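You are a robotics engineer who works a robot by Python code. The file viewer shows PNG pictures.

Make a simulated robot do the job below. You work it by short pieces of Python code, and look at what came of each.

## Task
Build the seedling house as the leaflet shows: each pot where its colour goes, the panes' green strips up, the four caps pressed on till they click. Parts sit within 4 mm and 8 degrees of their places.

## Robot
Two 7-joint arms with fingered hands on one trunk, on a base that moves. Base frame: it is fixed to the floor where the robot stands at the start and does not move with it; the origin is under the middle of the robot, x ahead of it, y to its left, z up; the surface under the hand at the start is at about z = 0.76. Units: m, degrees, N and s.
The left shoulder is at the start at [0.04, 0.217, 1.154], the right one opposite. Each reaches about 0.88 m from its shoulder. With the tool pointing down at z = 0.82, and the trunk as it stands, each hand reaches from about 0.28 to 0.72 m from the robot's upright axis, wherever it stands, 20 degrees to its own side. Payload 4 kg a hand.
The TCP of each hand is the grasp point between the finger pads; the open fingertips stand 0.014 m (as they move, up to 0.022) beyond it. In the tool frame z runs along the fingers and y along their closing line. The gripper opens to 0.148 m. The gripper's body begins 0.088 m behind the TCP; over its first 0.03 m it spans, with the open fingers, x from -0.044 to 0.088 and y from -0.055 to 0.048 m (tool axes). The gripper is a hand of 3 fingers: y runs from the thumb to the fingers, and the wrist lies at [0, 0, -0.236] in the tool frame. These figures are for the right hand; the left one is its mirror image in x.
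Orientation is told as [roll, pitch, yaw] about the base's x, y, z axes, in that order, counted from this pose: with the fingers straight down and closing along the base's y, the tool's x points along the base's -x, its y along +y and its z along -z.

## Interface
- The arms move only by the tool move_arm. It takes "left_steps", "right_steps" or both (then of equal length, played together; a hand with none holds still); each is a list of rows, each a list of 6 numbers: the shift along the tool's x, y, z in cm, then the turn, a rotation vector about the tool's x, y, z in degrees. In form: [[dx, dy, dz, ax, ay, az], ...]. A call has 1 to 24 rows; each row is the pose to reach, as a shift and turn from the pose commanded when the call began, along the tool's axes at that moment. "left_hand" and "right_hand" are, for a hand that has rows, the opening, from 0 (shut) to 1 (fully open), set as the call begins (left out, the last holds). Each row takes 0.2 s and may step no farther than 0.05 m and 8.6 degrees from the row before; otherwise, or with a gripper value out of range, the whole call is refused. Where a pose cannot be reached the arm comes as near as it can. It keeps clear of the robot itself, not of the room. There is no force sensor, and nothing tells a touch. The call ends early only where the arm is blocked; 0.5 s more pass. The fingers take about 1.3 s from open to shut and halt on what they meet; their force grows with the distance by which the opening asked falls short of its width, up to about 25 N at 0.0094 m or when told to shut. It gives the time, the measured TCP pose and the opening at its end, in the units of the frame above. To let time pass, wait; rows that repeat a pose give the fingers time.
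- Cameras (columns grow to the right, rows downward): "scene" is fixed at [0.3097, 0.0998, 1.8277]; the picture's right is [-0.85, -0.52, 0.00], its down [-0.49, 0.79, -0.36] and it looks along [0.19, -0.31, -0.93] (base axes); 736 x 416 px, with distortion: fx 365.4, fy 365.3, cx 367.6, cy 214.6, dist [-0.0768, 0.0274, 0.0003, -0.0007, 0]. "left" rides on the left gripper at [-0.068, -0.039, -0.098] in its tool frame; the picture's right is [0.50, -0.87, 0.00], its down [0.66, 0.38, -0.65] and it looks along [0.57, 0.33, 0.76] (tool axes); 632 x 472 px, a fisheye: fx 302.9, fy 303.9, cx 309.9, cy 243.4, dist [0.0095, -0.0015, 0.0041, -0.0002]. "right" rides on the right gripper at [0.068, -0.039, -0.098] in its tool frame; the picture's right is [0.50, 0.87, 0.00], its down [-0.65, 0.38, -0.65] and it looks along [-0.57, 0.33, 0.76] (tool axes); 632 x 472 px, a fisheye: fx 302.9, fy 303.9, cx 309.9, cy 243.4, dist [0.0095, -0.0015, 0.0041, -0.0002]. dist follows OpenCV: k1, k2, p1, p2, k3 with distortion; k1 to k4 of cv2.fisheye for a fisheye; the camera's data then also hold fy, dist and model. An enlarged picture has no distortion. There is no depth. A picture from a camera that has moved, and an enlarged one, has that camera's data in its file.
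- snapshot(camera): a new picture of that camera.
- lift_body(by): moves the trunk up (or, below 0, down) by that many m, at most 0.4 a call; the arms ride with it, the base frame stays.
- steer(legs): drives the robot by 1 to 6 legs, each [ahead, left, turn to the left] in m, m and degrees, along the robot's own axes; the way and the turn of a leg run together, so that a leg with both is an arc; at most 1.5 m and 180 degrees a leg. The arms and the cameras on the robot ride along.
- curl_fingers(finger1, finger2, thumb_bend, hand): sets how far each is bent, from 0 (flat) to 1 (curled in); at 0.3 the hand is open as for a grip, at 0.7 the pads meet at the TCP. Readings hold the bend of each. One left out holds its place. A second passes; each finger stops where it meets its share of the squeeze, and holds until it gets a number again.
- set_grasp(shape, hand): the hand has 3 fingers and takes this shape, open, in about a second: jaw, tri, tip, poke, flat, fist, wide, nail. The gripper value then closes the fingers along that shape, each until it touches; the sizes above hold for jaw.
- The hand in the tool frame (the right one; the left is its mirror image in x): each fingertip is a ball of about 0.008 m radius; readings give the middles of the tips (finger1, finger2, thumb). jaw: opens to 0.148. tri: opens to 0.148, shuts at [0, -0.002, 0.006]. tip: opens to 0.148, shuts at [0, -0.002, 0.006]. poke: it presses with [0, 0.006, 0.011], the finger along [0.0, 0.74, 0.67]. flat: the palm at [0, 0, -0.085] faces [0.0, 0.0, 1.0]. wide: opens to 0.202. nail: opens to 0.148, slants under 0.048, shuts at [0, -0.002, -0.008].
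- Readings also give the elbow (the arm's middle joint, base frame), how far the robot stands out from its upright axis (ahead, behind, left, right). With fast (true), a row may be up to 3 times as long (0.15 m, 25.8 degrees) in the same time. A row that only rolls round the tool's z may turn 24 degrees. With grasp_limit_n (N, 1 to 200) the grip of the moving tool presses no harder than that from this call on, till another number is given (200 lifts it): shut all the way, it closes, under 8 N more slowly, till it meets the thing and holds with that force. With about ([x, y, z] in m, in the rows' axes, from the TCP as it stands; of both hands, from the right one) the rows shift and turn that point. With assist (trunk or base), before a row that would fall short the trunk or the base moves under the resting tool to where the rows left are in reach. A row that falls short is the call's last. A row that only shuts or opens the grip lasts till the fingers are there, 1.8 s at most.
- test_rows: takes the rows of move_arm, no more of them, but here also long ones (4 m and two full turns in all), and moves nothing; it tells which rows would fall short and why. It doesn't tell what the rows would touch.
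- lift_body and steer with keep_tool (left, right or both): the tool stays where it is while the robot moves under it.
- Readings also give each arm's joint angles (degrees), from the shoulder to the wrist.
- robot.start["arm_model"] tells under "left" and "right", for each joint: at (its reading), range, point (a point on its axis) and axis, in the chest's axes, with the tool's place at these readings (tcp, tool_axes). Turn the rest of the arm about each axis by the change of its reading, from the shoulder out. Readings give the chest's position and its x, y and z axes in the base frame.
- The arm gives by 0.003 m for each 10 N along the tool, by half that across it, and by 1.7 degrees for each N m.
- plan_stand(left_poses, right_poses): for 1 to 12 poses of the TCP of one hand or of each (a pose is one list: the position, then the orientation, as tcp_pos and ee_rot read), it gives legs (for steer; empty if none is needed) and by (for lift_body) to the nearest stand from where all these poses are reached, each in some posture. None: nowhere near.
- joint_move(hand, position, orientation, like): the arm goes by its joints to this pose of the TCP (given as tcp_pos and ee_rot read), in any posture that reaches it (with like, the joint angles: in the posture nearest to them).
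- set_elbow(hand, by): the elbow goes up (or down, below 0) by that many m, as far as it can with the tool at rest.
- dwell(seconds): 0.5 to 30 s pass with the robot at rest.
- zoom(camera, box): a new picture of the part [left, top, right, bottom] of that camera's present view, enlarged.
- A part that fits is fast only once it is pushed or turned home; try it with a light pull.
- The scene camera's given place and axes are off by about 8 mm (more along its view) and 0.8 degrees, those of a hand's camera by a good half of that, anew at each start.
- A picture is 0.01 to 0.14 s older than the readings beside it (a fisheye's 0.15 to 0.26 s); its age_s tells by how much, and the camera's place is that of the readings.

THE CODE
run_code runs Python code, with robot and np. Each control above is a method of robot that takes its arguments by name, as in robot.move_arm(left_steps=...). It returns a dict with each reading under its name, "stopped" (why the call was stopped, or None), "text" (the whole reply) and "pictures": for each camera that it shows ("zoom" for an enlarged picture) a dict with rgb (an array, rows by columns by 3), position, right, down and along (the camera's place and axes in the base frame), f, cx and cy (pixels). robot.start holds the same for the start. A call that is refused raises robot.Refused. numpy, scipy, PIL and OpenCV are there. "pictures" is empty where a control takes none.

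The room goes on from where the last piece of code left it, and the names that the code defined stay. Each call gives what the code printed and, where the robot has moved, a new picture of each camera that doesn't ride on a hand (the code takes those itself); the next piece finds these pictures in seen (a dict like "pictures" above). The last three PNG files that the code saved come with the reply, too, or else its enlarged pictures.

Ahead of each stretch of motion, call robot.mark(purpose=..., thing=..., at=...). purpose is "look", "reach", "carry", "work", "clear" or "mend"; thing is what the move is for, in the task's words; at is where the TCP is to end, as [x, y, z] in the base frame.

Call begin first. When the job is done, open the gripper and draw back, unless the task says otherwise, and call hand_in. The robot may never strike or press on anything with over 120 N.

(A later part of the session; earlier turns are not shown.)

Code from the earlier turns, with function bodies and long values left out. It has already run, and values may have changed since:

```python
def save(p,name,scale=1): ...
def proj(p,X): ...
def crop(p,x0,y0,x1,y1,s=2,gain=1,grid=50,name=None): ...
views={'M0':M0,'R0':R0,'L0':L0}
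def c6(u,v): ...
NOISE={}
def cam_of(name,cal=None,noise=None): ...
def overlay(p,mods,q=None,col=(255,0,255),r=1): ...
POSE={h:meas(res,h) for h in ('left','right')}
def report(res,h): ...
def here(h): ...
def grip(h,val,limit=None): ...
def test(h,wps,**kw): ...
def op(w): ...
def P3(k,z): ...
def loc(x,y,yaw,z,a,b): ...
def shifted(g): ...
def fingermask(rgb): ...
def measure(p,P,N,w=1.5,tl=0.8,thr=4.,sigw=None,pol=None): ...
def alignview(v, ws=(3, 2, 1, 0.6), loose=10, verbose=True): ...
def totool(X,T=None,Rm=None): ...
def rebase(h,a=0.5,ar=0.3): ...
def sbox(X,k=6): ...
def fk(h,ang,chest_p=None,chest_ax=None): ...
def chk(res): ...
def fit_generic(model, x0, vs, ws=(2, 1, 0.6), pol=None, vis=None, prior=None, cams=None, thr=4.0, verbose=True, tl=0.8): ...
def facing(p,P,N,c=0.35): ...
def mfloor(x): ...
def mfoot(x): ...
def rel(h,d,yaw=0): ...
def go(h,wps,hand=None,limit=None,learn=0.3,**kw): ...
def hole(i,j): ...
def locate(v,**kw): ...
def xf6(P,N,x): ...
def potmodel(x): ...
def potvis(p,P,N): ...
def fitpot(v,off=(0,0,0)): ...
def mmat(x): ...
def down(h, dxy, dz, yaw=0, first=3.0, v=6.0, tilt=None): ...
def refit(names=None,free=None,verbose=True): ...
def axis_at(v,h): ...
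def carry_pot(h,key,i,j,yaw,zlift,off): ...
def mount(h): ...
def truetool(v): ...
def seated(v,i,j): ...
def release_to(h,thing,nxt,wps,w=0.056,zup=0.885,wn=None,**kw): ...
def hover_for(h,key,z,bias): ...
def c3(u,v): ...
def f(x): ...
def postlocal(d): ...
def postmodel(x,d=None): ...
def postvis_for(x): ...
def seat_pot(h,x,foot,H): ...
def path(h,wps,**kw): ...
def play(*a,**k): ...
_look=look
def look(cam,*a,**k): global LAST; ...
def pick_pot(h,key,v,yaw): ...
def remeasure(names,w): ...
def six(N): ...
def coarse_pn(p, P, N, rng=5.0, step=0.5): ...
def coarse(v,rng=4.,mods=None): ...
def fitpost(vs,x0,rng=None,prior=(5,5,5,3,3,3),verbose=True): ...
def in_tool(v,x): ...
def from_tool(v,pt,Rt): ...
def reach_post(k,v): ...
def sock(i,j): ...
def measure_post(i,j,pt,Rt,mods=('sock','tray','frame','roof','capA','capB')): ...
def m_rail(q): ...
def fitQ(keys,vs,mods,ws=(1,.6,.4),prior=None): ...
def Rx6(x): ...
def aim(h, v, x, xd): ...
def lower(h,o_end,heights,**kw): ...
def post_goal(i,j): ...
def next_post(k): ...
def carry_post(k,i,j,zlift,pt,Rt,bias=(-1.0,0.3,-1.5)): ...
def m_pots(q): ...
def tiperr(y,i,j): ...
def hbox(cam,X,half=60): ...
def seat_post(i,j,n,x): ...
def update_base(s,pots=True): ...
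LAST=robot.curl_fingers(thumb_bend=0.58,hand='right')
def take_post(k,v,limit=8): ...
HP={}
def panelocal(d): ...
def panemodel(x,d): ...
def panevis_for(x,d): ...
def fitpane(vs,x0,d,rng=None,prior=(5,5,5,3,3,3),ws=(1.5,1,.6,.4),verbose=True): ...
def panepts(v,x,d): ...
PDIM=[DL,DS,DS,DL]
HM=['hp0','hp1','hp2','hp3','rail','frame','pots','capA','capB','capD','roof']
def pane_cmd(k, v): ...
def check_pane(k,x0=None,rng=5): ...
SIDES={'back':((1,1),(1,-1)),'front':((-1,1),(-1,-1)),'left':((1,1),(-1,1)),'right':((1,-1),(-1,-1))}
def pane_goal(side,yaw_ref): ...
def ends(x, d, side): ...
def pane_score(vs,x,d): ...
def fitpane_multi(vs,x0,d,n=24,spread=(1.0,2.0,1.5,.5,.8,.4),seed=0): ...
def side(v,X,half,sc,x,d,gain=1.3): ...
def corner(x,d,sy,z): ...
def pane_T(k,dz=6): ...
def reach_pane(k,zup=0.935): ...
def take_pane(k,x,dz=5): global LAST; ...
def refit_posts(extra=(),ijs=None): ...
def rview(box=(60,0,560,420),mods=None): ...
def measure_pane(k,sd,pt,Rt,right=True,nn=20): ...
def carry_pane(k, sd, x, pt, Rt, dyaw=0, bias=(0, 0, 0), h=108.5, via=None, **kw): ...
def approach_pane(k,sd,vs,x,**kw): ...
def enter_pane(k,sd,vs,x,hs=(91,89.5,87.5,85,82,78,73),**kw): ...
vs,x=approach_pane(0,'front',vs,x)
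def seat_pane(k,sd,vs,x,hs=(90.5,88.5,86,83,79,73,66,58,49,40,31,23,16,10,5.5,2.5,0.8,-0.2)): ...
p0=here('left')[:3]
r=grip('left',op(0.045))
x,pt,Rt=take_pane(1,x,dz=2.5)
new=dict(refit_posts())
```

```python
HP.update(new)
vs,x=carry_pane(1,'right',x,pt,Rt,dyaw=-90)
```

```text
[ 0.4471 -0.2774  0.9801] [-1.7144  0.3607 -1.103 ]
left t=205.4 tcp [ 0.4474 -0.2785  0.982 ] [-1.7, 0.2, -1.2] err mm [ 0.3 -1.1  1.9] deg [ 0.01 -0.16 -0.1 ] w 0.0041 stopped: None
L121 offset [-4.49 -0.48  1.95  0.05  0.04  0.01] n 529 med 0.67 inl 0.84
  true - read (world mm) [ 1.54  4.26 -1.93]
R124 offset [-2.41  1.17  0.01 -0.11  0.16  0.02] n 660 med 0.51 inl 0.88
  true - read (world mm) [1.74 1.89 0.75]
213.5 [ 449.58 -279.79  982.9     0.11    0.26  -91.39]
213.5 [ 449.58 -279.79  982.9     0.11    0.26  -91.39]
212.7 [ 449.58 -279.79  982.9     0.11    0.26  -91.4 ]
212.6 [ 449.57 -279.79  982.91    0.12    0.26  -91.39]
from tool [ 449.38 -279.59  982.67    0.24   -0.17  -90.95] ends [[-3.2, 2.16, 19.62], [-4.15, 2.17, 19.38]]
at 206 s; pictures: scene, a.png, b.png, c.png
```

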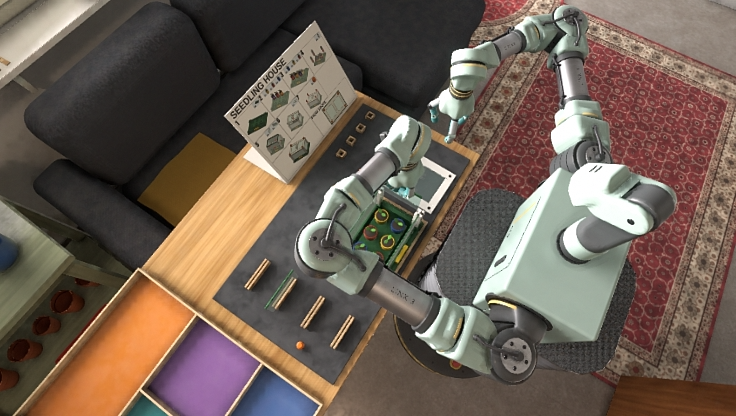

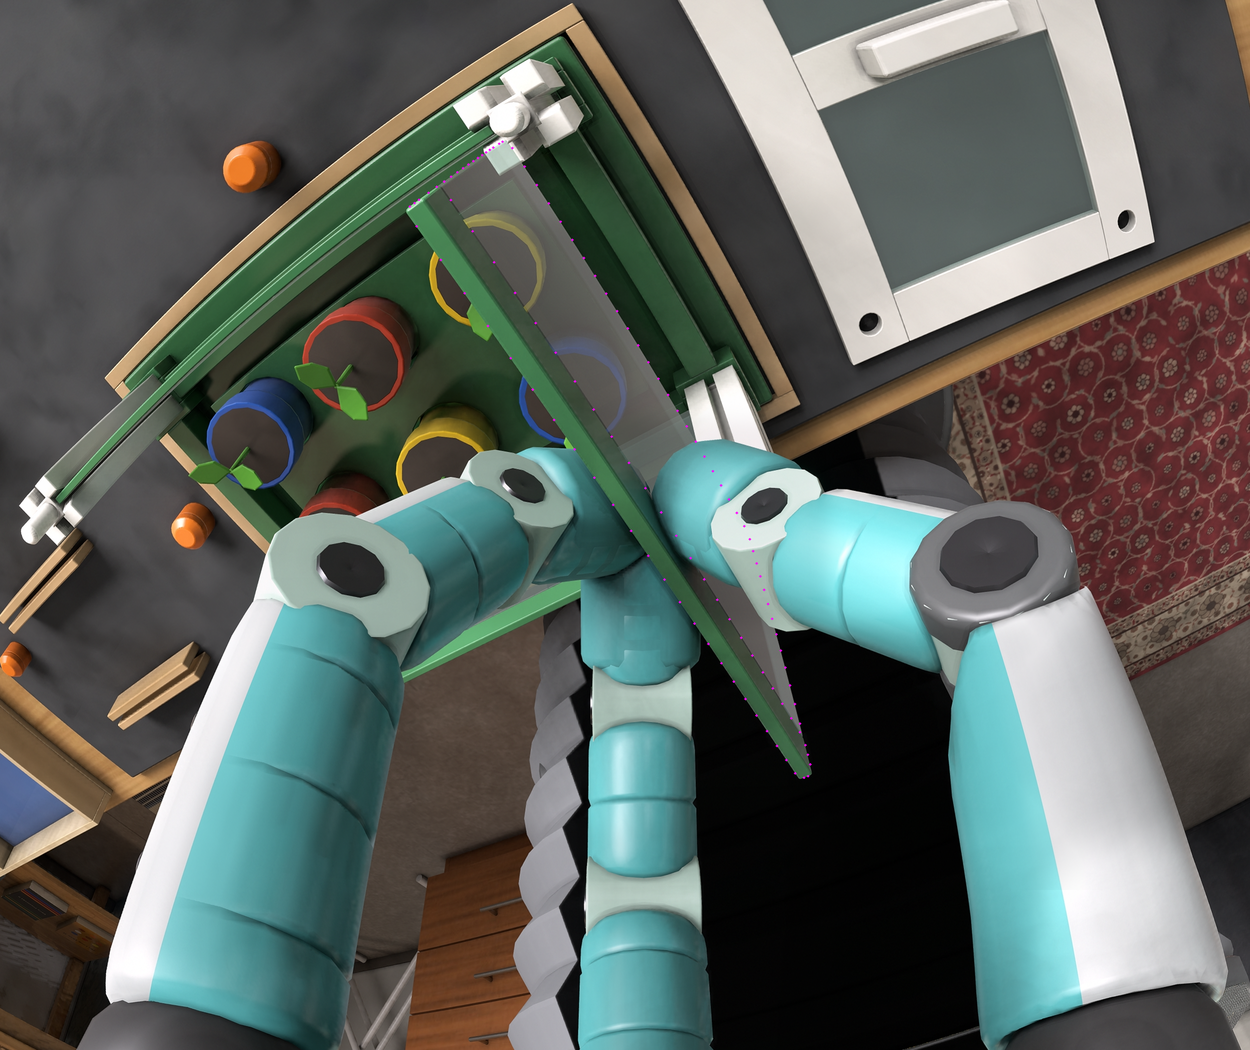

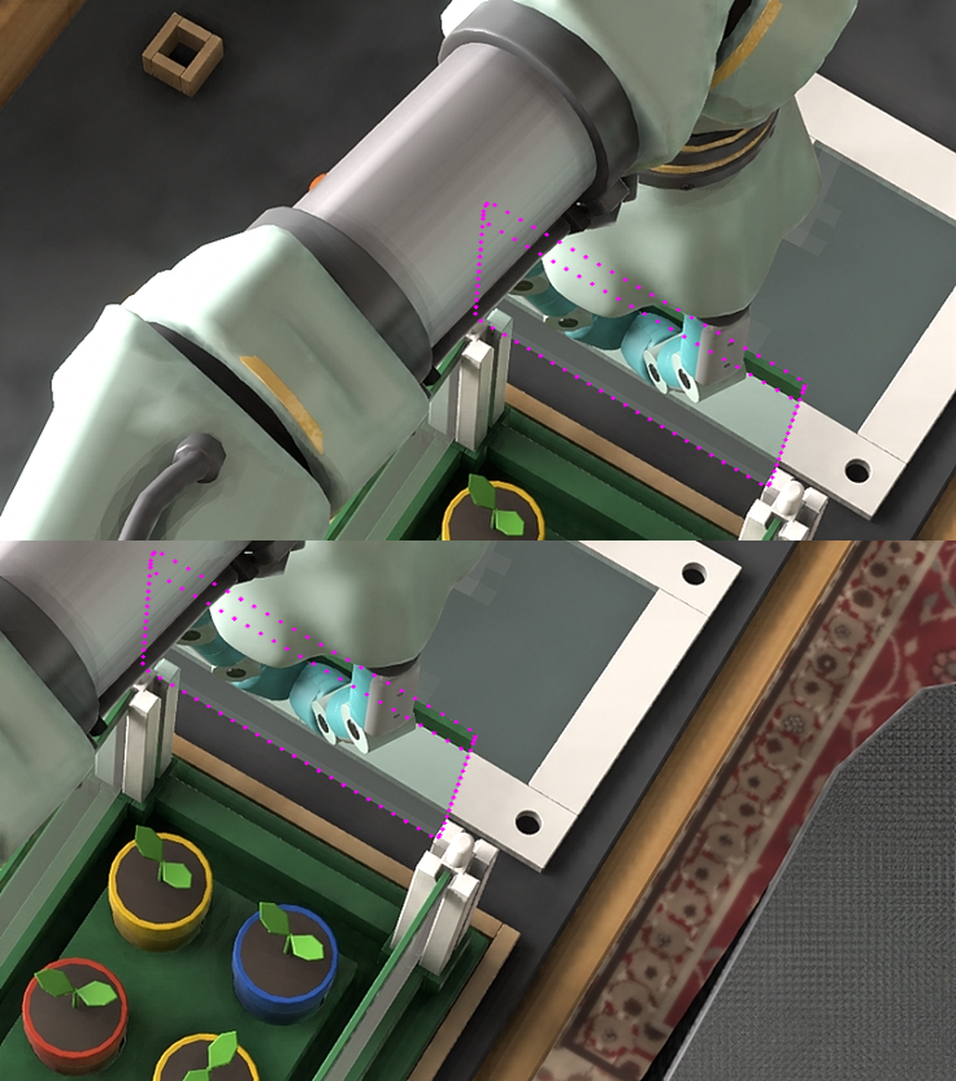

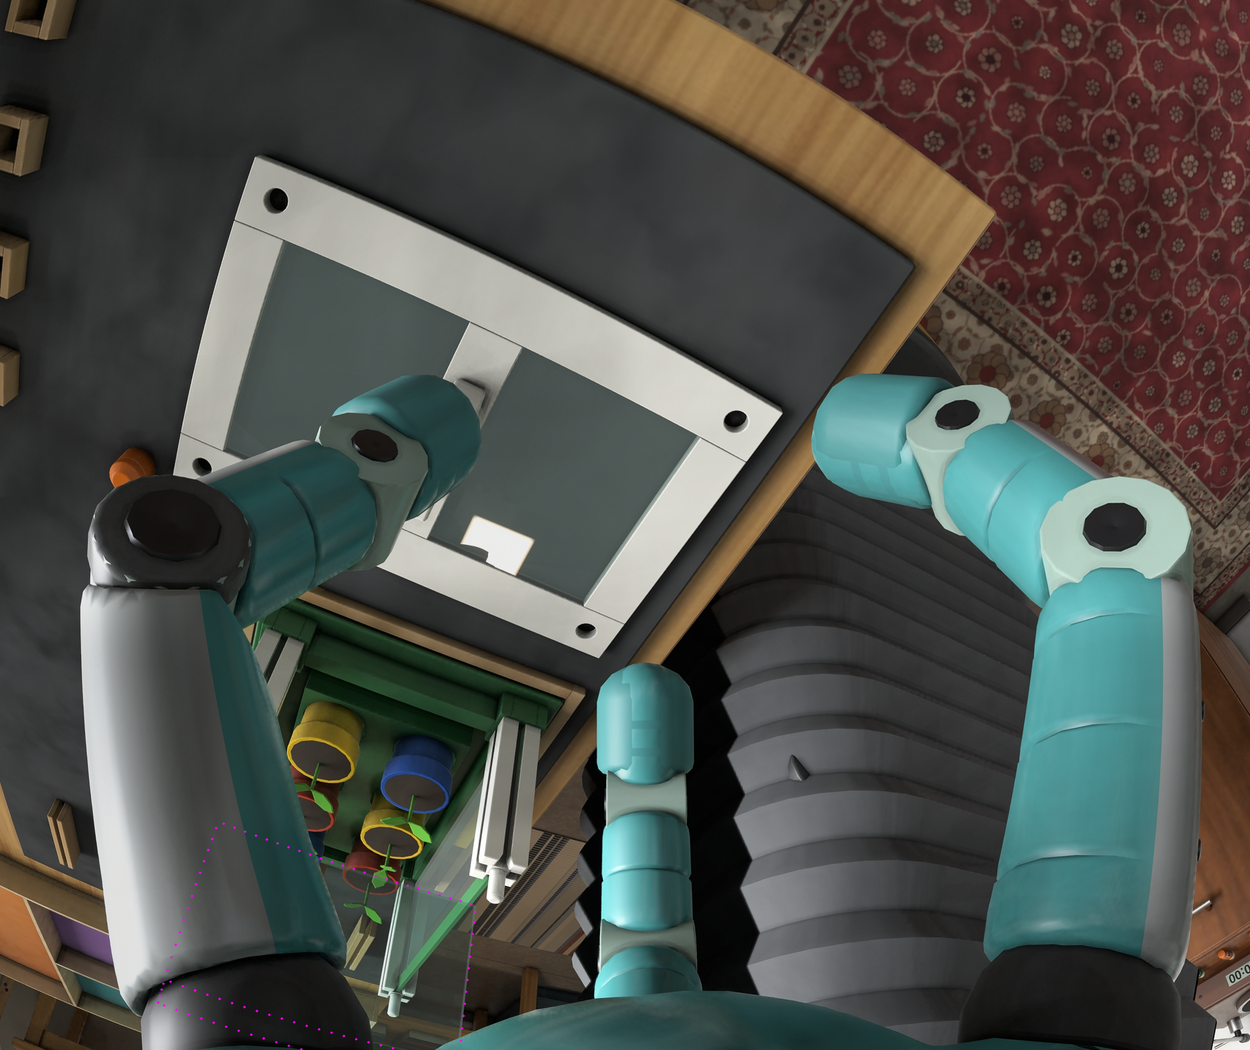

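```python
def measure_pane(k,sd,pt,Rt,right=True,nn=20):
    d=PDIM[k]
    n=look('left',(60,0,560,420),HM); locate(n); views[n]['cmd']=POSE['left']
    x0=from_tool(n,pt,Rt); vs=[n]
    for ij in SIDES[sd]: vs.append(look('scene',sbox(np.r_[HP[ij][:2],x0[2]-60]/1000)))
    if right: vs.append(rview())
    x=fitpane_multi(vs,x0,d,n=nn); print('from tool',x0.round(2),'ends',ends(x,d,sd).tolist())
    save(overlay(cam_of(n),[panepts(n,x,d)],r=3),'a.png',0.36)
    save(np.hstack([side(v,np.r_[HP[ij][:2],890]/1000,(110,110),3,x,d,1.0) for v,ij in zip(vs[1:3],SIDES[sd])]),'b.png',0.8)
    return vs,x
vs,x=approach_pane(1,'right',vs,x)
```

```text
left t=207.9 tcp [ 0.4463 -0.2814  0.9653] [-2.1, 0.6, -0.6] err mm [ 1.3 -0.7  0.4] deg [-0.12  0.13  0.07] w 0.0045 stopped: None
L125 offset [-4.68 -0.35  2.38  0.12  0.05 -0.17] n 510 med 0.65 inl 0.88
  true - read (world mm) [ 1.26  4.6  -2.22]
R128 offset [-2.5   1.17 -0.03 -0.11  0.16  0.04] n 649 med 0.51 inl 0.88
  true - read (world mm) [1.84 1.91 0.78]
225.3 [ 448.37 -282.64  967.7    -0.14   -0.11  -90.61]
225.1 [ 448.39 -282.64  967.71   -0.12   -0.11  -90.61]
224.8 [ 448.37 -282.64  967.7    -0.14   -0.1   -90.61]
224.7 [ 448.37 -282.64  967.7    -0.14   -0.1   -90.61]
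from tool [ 448.42 -282.72  967.73   -0.3    -0.08  -90.86] ends [[-0.62, 0.61, 4.15], [0.13, 0.61, 4.46]]
at 208 s; pictures: scene, a.png, b.png
```

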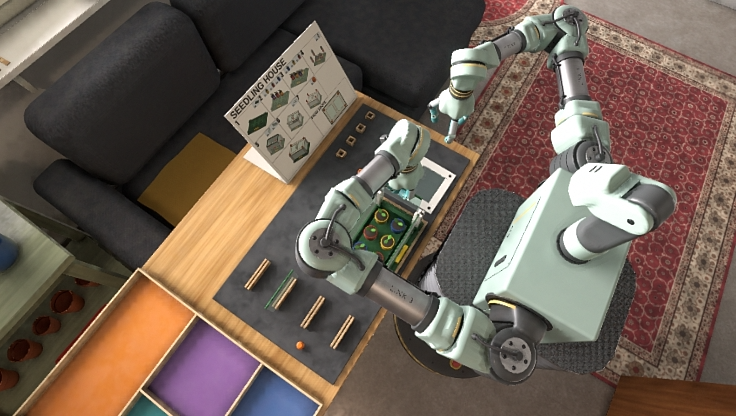

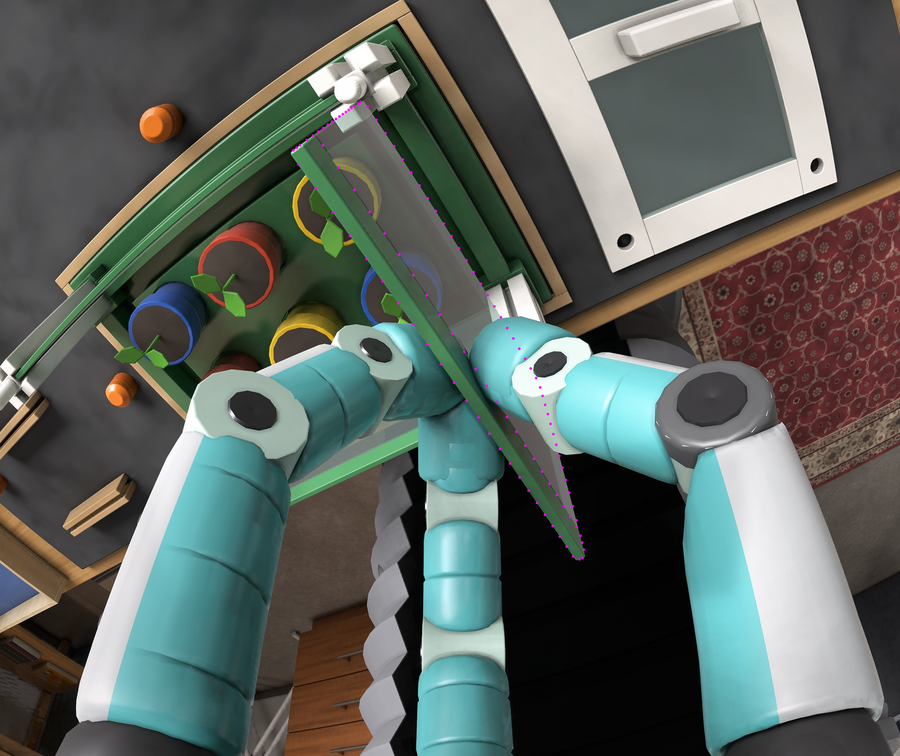

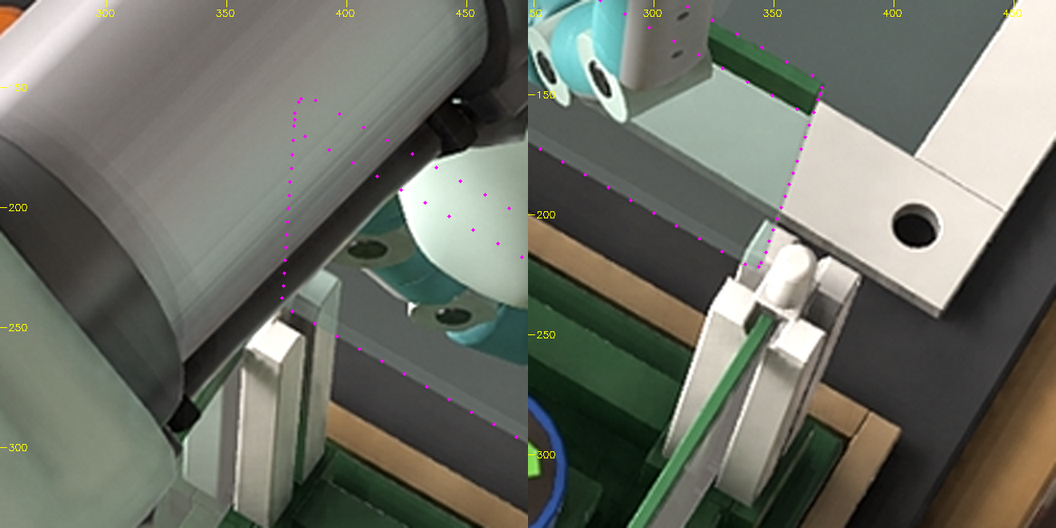

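```python
def seat_pane(k,sd,vs,x,hs=(91,89,86.5,83.5,79,73,66,58,49,40,31,23,16,10,5.5,2.5,0.8,-0.2)):
    n=vs[0]; g=pane_goal(sd,x[5]); oe=aim('left',n,x,g); pt,Rt=in_tool(n,x)
    robot.mark(purpose='carry',thing='long pane' if k in(0,3) else 'short pane',at=[float(a) for a in oe[:3]])
    lower('left',oe,hs); d=PDIM[k]
    n=look('left',(60,0,560,420),HM); locate(n); x=from_tool(n,pt,Rt); print('if unmoved in the grip',x.round(2),'goal',g.round(2))
    save(overlay(cam_of(n),[panepts(n,x,d)],r=3),'a.png',0.4)
    s=look('scene',sbox(g[:3]/1000-[0,0,0.03],5)); save(overlay(cam_of(s),[panepts(s,g,d)],r=1),'b.png',1.3)
seat_pane(1,'right',vs,x)
```

```text
left t=212.3 tcp [ 0.4448 -0.2808  0.8728] [-2.0, 0.2, -1.1] err mm [0.6 0.3 0.1] deg [-0.13 -0.13 -0.09] w 0.0045 stopped: None
L129 offset [-3.96 -1.32  1.96  0.09 -0.04 -0.01] n 455 med 0.84 inl 0.82
  true - read (world mm) [ 1.79  3.45 -2.47]
if unmoved in the grip [ 447.41 -282.62  875.52    0.24    0.13  -91.11] goal [ 447.53 -283.03  875.68    0.      0.    -90.95]
at 213 s; pictures: scene, a.png, b.png
```

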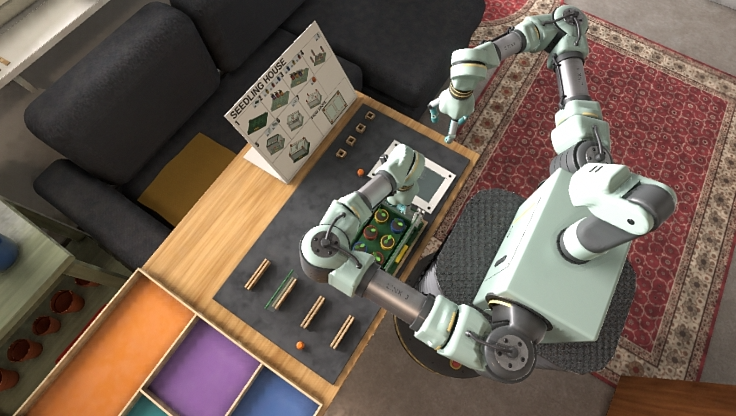

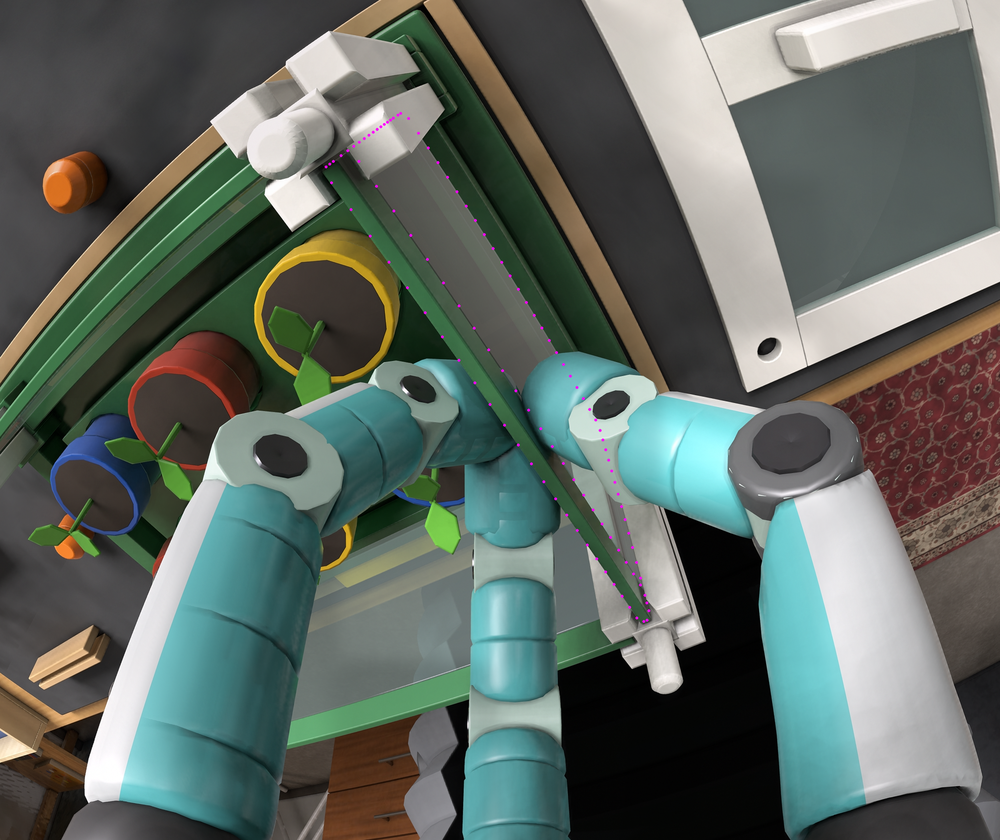

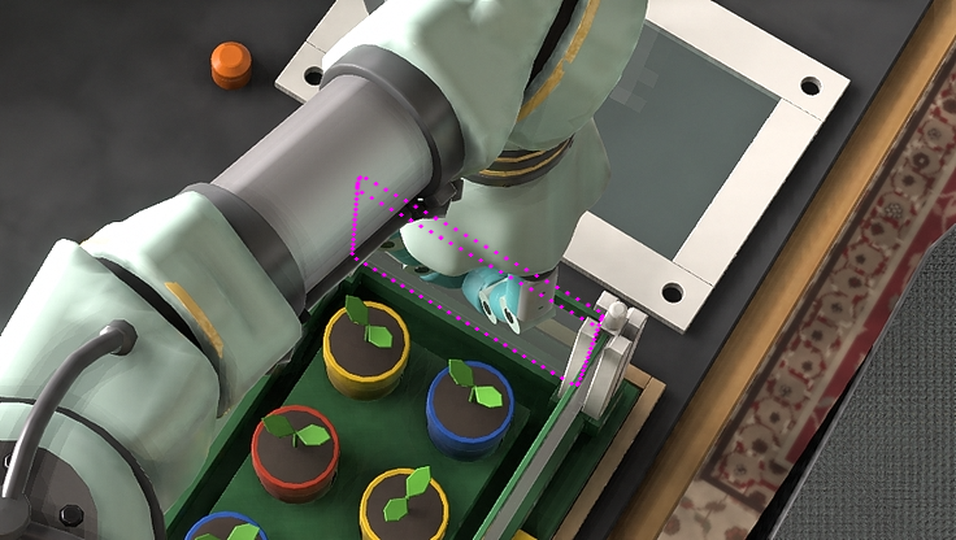

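```python
p0=here('left')[:3]
robot.mark(purpose='clear',thing='short pane',at=[float(p0[0]),float(p0[1]),0.935])
r=grip('left',op(0.04)); print(r['left_bend'])
assert max(r['left_bend'])<0.62
x=reach_pane(2)
```

```text
left t=214.3 tcp [ 0.4448 -0.2803  0.8717] [-2.0, 0.2, -1.0] err mm [ 0.6  0.8 -1. ] deg [-0.13 -0.13  0.01] w 0.0414 stopped: None
[0.59, 0.6, 0.58]
left t=218.3 tcp [0.5959 0.0986 0.8786] [-0.3, 0.1, 88.6] err mm [0.9 1.2 0.6] deg [-0.11 -0.3  -0.34] w 0.0418 stopped: None
fit [600.93  95.41 853.94  -0.34   1.43  -0.96] sd [0.05 0.11 0.14 0.11 0.03 0.04] n [99] med 0.41 inl 0.95
80.6 [600.93  95.41 853.94  -0.34   1.43  -0.96]
80.6 [600.93  95.41 853.94  -0.34   1.43  -0.96]
80.6 [600.93  95.41 853.94  -0.34   1.43  -0.96]
80.6 [600.93  95.41 853.94  -0.34   1.43  -0.96]
pane [600.93  95.41 853.94  -0.34   1.43  -0.96] tool [596.8  97.9 879. ] [-0.15 -0.   88.74]
pane in tool [ 2.13 -2.51 25.07]
at 219 s; pictures: scene, a.png
```

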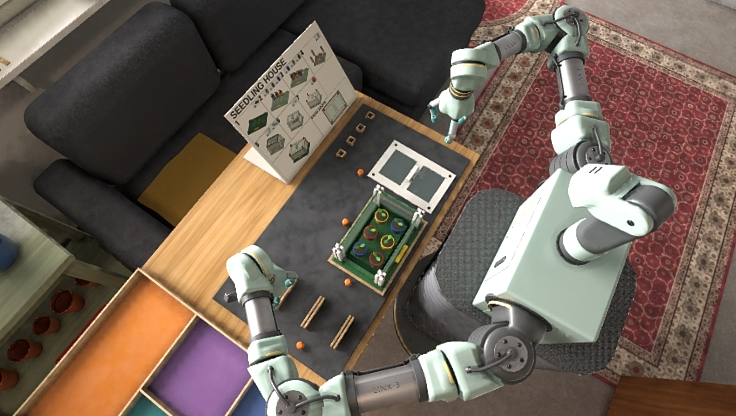

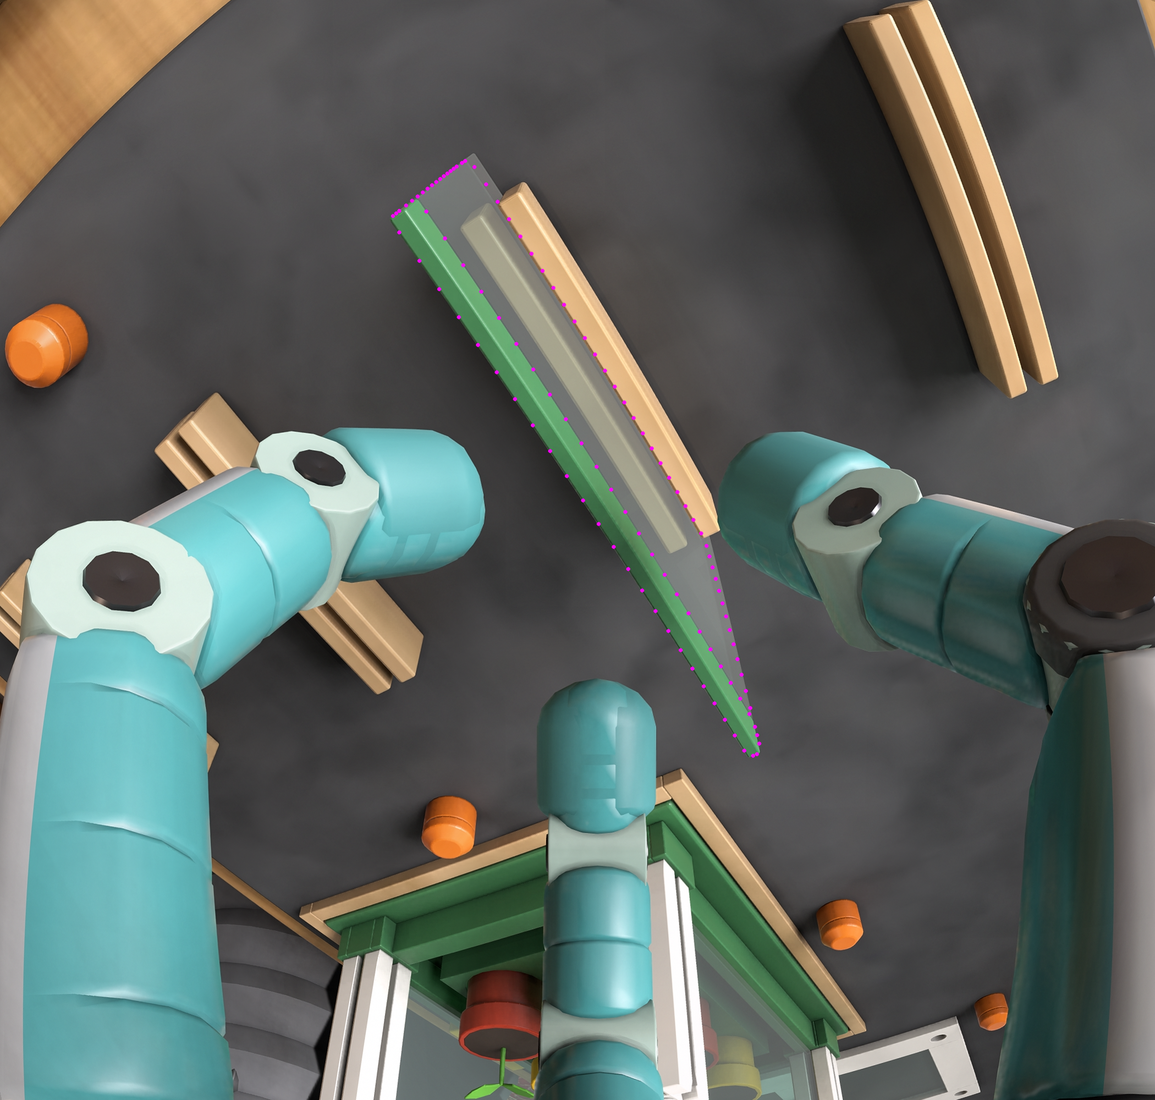

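```python
x=np.array([600.72,95.41,853.94,-0.2,0.1,-1.05])
x,pt,Rt=take_pane(2,x,dz=2.5); print(LAST['left_width'],LAST['left_fingertips'])
new=dict(refit_posts())
```

```text
move [ -0.03  -2.14 -27.57]
left t=220.5 tcp [0.5952 0.0952 0.851 ] [-0.3, 0.1, 88.6] err mm [ 0.2 -0.   0.6] deg [-0.11 -0.3  -0.34] w 0.0418 stopped: None
left t=222.7 tcp [0.5949 0.095  0.8514] [-0.3, 0.1, 88.6] err mm [-0.1 -0.2  1. ] deg [-0.11 -0.3  -0.34] w 0.0015 stopped: None
[0.7, 0.7, 0.69]
78.5 [601.04  95.34 853.06  -0.25   1.93  -1.15]
78.5 [601.04  95.34 853.06  -0.25   1.93  -1.15]
69.6 [600.86  95.34 853.01  -0.23   0.63  -1.16]
69.6 [600.86  95.34 853.01  -0.23   0.63  -1.16]
pane in tool [-0.12 -3.94 -2.73] world [601.04  95.34 853.06  -0.25   1.93  -1.15]
0.0015 [[-0.0053, 0.0046, 0.0064], [0.0076, 0.004, 0.0052], [0.0002, -0.0094, 0.0061]]
fit [519.48 -75.   876.73   0.02   0.12  -1.46] sd [0.08 0.07 0.1  0.08 0.09 0.28] n [157] med 0.47 inl 0.92
(1, 1) [-0.    0.    0.01 -0.   -0.02 -0.03]
fit [383.96 -72.33 876.93  -0.02   0.12  -1.52] sd [0.07 0.07 0.1  0.09 0.07 0.25] n [158] med 0.47 inl 0.95
(-1, 1) [-0.    0.    0.    0.   -0.01  0.06]
fit [ 379.85 -281.8   876.83   -0.17    0.15   -1.38] sd [0.08 0.09 0.1  0.13 0.08 0.28] n [156] med 0.61 inl 0.84
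(-1, -1) [-0.17  0.1  -0.    0.06 -0.05  0.12]
fit [ 515.07 -284.14  876.9    -0.09    0.06   -2.6 ] sd [0.08 0.09 0.1  0.1  0.09 0.31] n [157] med 0.64 inl 0.88
(1, -1) [ 0.04  0.02  0.   -0.   -0.   -0.04]
at 223 s; pictures: scene, c.png
```

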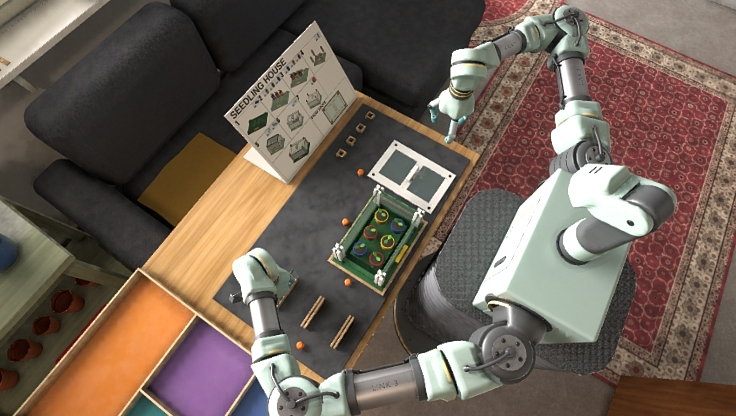

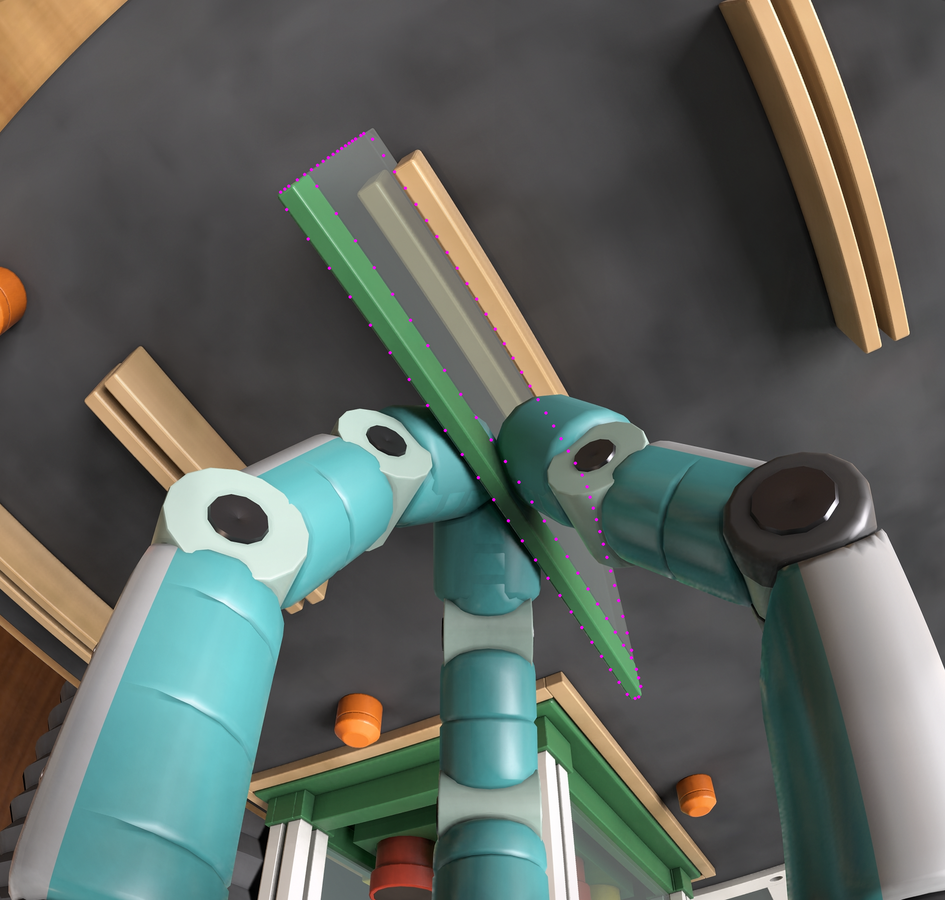

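```python
HP.update(new)
x=np.array([600.86,95.34,853.01,-0.23,0.63,-1.16]); pt,Rt=in_tool('tmp',x)
vs,x=carry_pane(2,'left',x,pt,Rt,dyaw=-90,bias=np.array([-1.5,-2.5,0.8]),right=False)
```

```text
[ 0.4505 -0.0709  0.9822] [-0.8083 -0.1994 -1.3488]
left t=227.4 tcp [ 0.4506 -0.0713  0.9819] [-0.9, 0.1, -1.3] err mm [ 0.1 -0.4 -0.3] deg [-0.08  0.3   0.05] w 0.0015 stopped: None
L137 offset [-2.71 -0.93  2.16  0.07  0.02  0.13] n 528 med 0.56 inl 0.84
  true - read (world mm) [ 0.79  2.65 -2.29]
157.0 [452.89 -73.31 982.21  -0.82   0.82 -90.72]
156.9 [452.89 -73.31 982.22  -0.82   0.82 -90.72]
156.9 [452.87 -73.32 982.22  -0.81   0.82 -90.72]
156.8 [452.89 -73.32 982.22  -0.82   0.83 -90.72]
from tool [452.76 -73.11 982.52  -0.25  -0.14 -90.98] ends [[-2.07, -0.1, 17.94], [-1.15, -0.08, 19.72]]
at 228 s; pictures: scene, a.png, b.png
```

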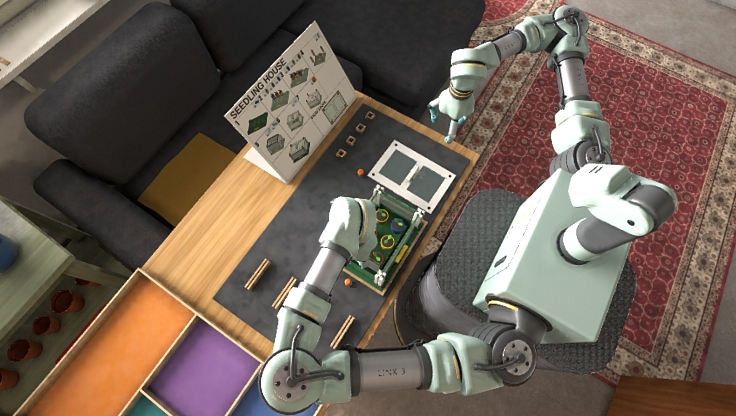

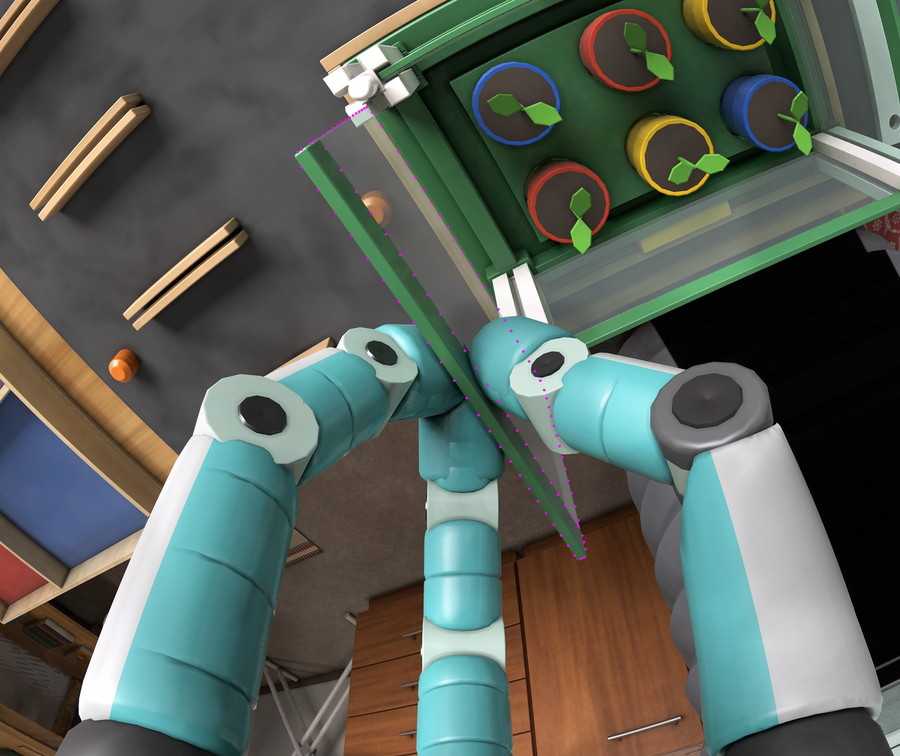

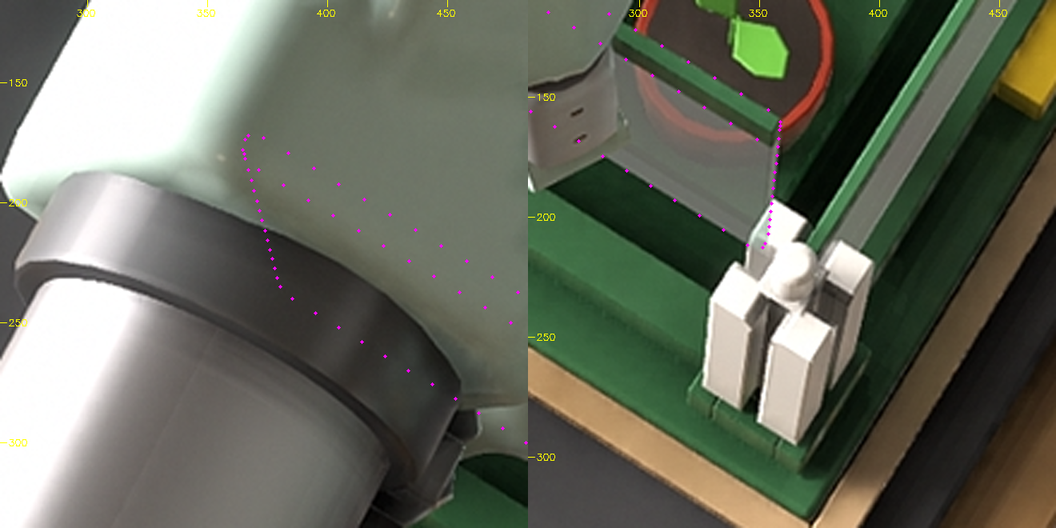

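```python
vs,x=approach_pane(2,'left',vs,x,right=False)
```

```text
left t=229.6 tcp [ 0.449  -0.0716  0.9688] [-1.5, -0.9, -1.7] err mm [-0.4 -0.4  1.2] deg [0.13 0.13 0.06] w 0.0015 stopped: None
L140 offset [-4.88 -0.7   2.14 -0.03  0.14 -0.02] n 500 med 0.59 inl 0.84
  true - read (world mm) [ 1.86  4.55 -2.18]
137.5 [451.31 -73.45 967.69  -0.29   0.17 -91.16]
136.7 [451.32 -73.45 967.68  -0.29   0.16 -91.15]
132.1 [451.32 -73.52 967.95  -0.02   0.19 -91.24]
132.1 [451.32 -73.52 967.94  -0.02   0.19 -91.23]
from tool [451.32 -73.44 967.66   0.01   0.15 -91.16] ends [[-0.43, -0.85, 3.97], [-0.49, -0.85, 4.6]]
at 230 s; pictures: scene, a.png, b.png
```

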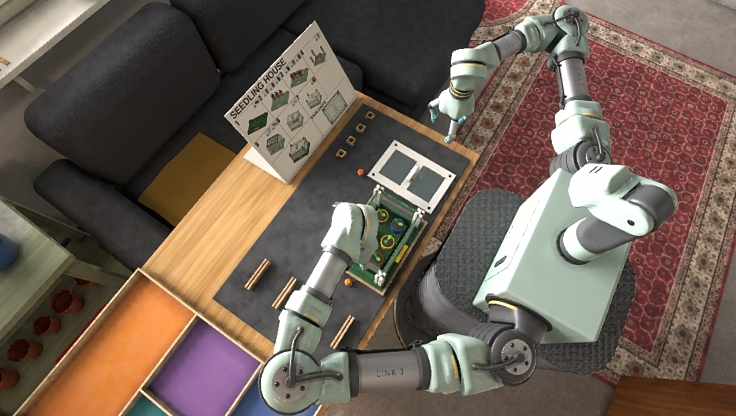

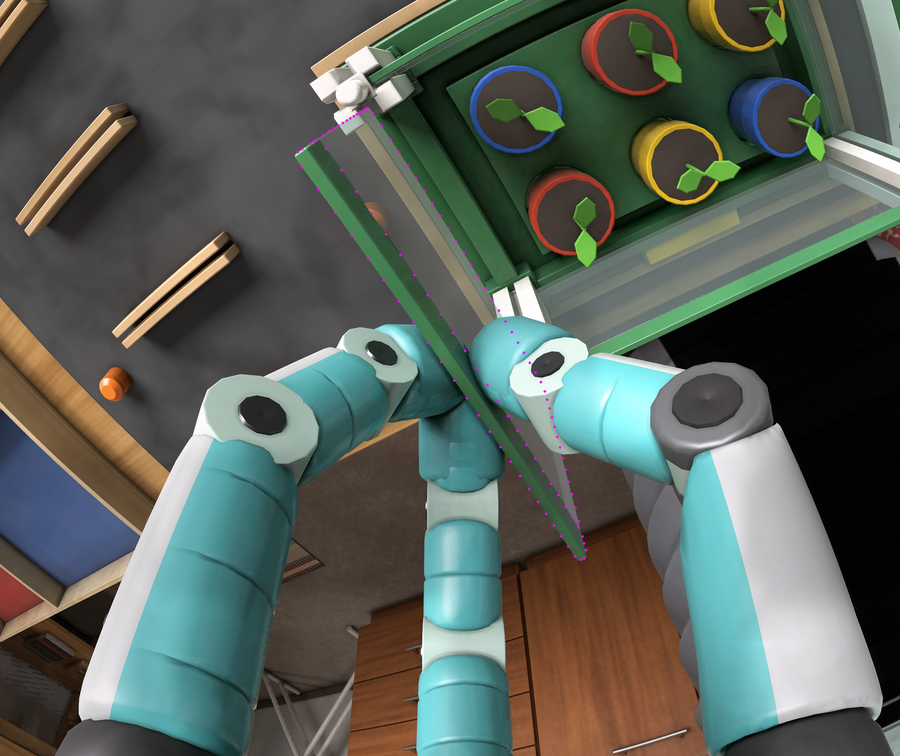

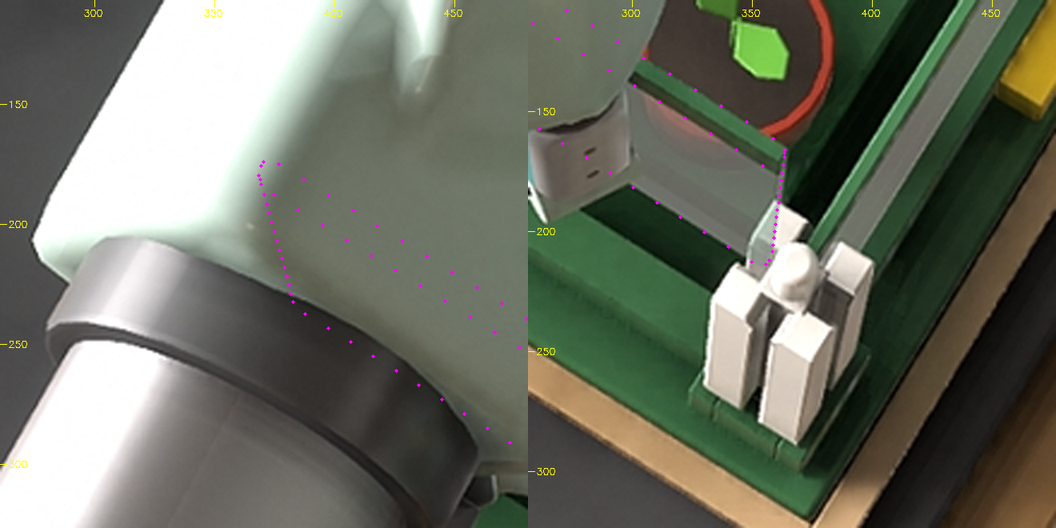

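```python
seat_pane(2,'left',vs,x)
```

```text
left t=234.0 tcp [ 0.451  -0.0733  0.8827] [-2.0, -1.6, -1.8] err mm [ 1.2 -1.8  7.3] deg [-0.23 -0.27 -0.08] w 0.0021 stopped: None
L143 offset [-4.99  0.59  2.24  0.14  0.21  0.07] n 346 med 0.84 inl 0.71
  true - read (world mm) [ 1.05  5.2  -1.46]
if unmoved in the grip [451.77 -74.57 882.92   0.74  -0.42 -91.21] goal [451.72 -73.67 875.68   0.     0.   -91.13]
at 235 s; pictures: scene, a.png, b.png
```

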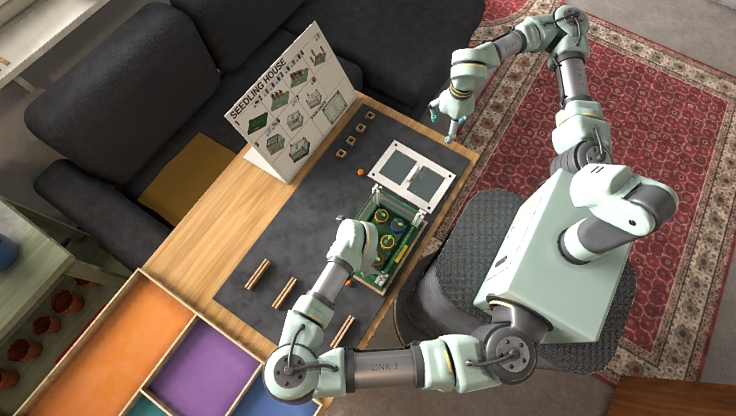

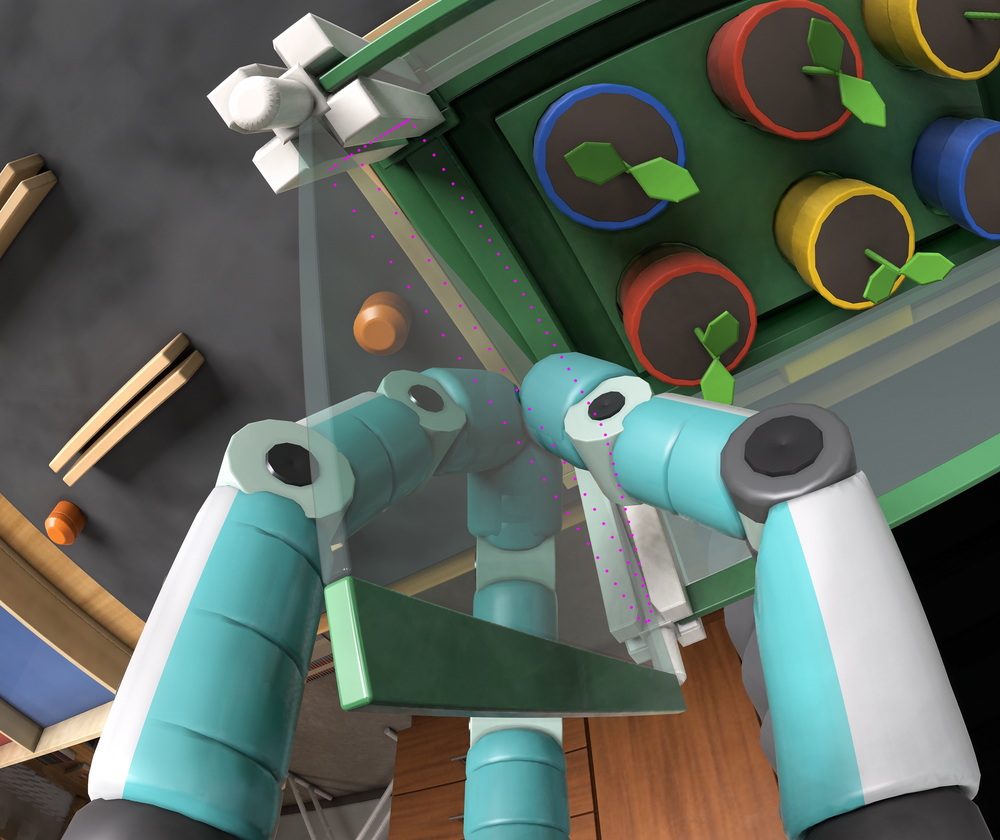

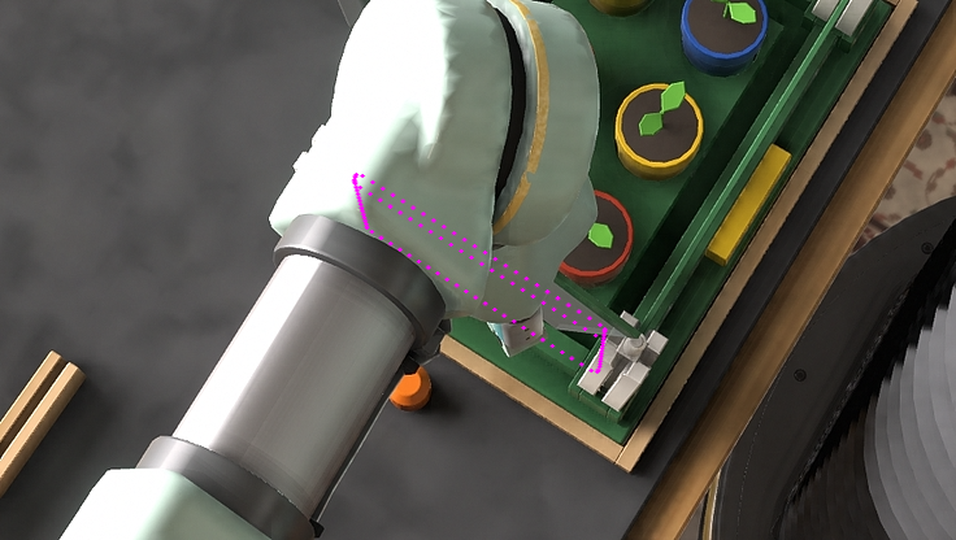

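```python
print(LAST['left_fingertips'],LAST['left_bend'],LAST['left_width'],LAST['left_tcp_pos'],here('left'))
nF=_look('left',(0,0,632,472),HM); NOISE[nF]=NOISE['L143'].copy()
save(overlay(cam_of(nF),['hp0','hp1'],r=2),'a.png',0.5)
s=look('scene',sbox(np.r_[HP[(-1,1)][:2],860]/1000)); 
p=cam_of(s); u=proj(p,np.r_[HP[(-1,1)][:2],860]/1000)[0].astype(int)
save(crop(p,u[0]-200,u[1]-130,u[0]+120,u[1]+110,4,1.0,grid=50),'b.png')
r_=rview((100,200,400,440)); save(cam_of(r_)['rgb'],'c.png',0.8)
```

```text
[[-0.0029, 0.0045, 0.0053], [0.0081, 0.0037, 0.0043], [0.0002, -0.0094, 0.0061]] [0.71, 0.7, 0.69] 0.0018 [0.451, -0.0732, 0.8823] [ 0.4498 -0.0715  0.8754 -1.7833 -1.3241 -1.7252]
R147 offset [-3.07  0.85 -3.02 -0.14  0.25  0.26] n 484 med 2.22 inl 0.48
  true - read (world mm) [3.33 0.23 2.84]
at 235 s; pictures: a.png, b.png, c.png
```

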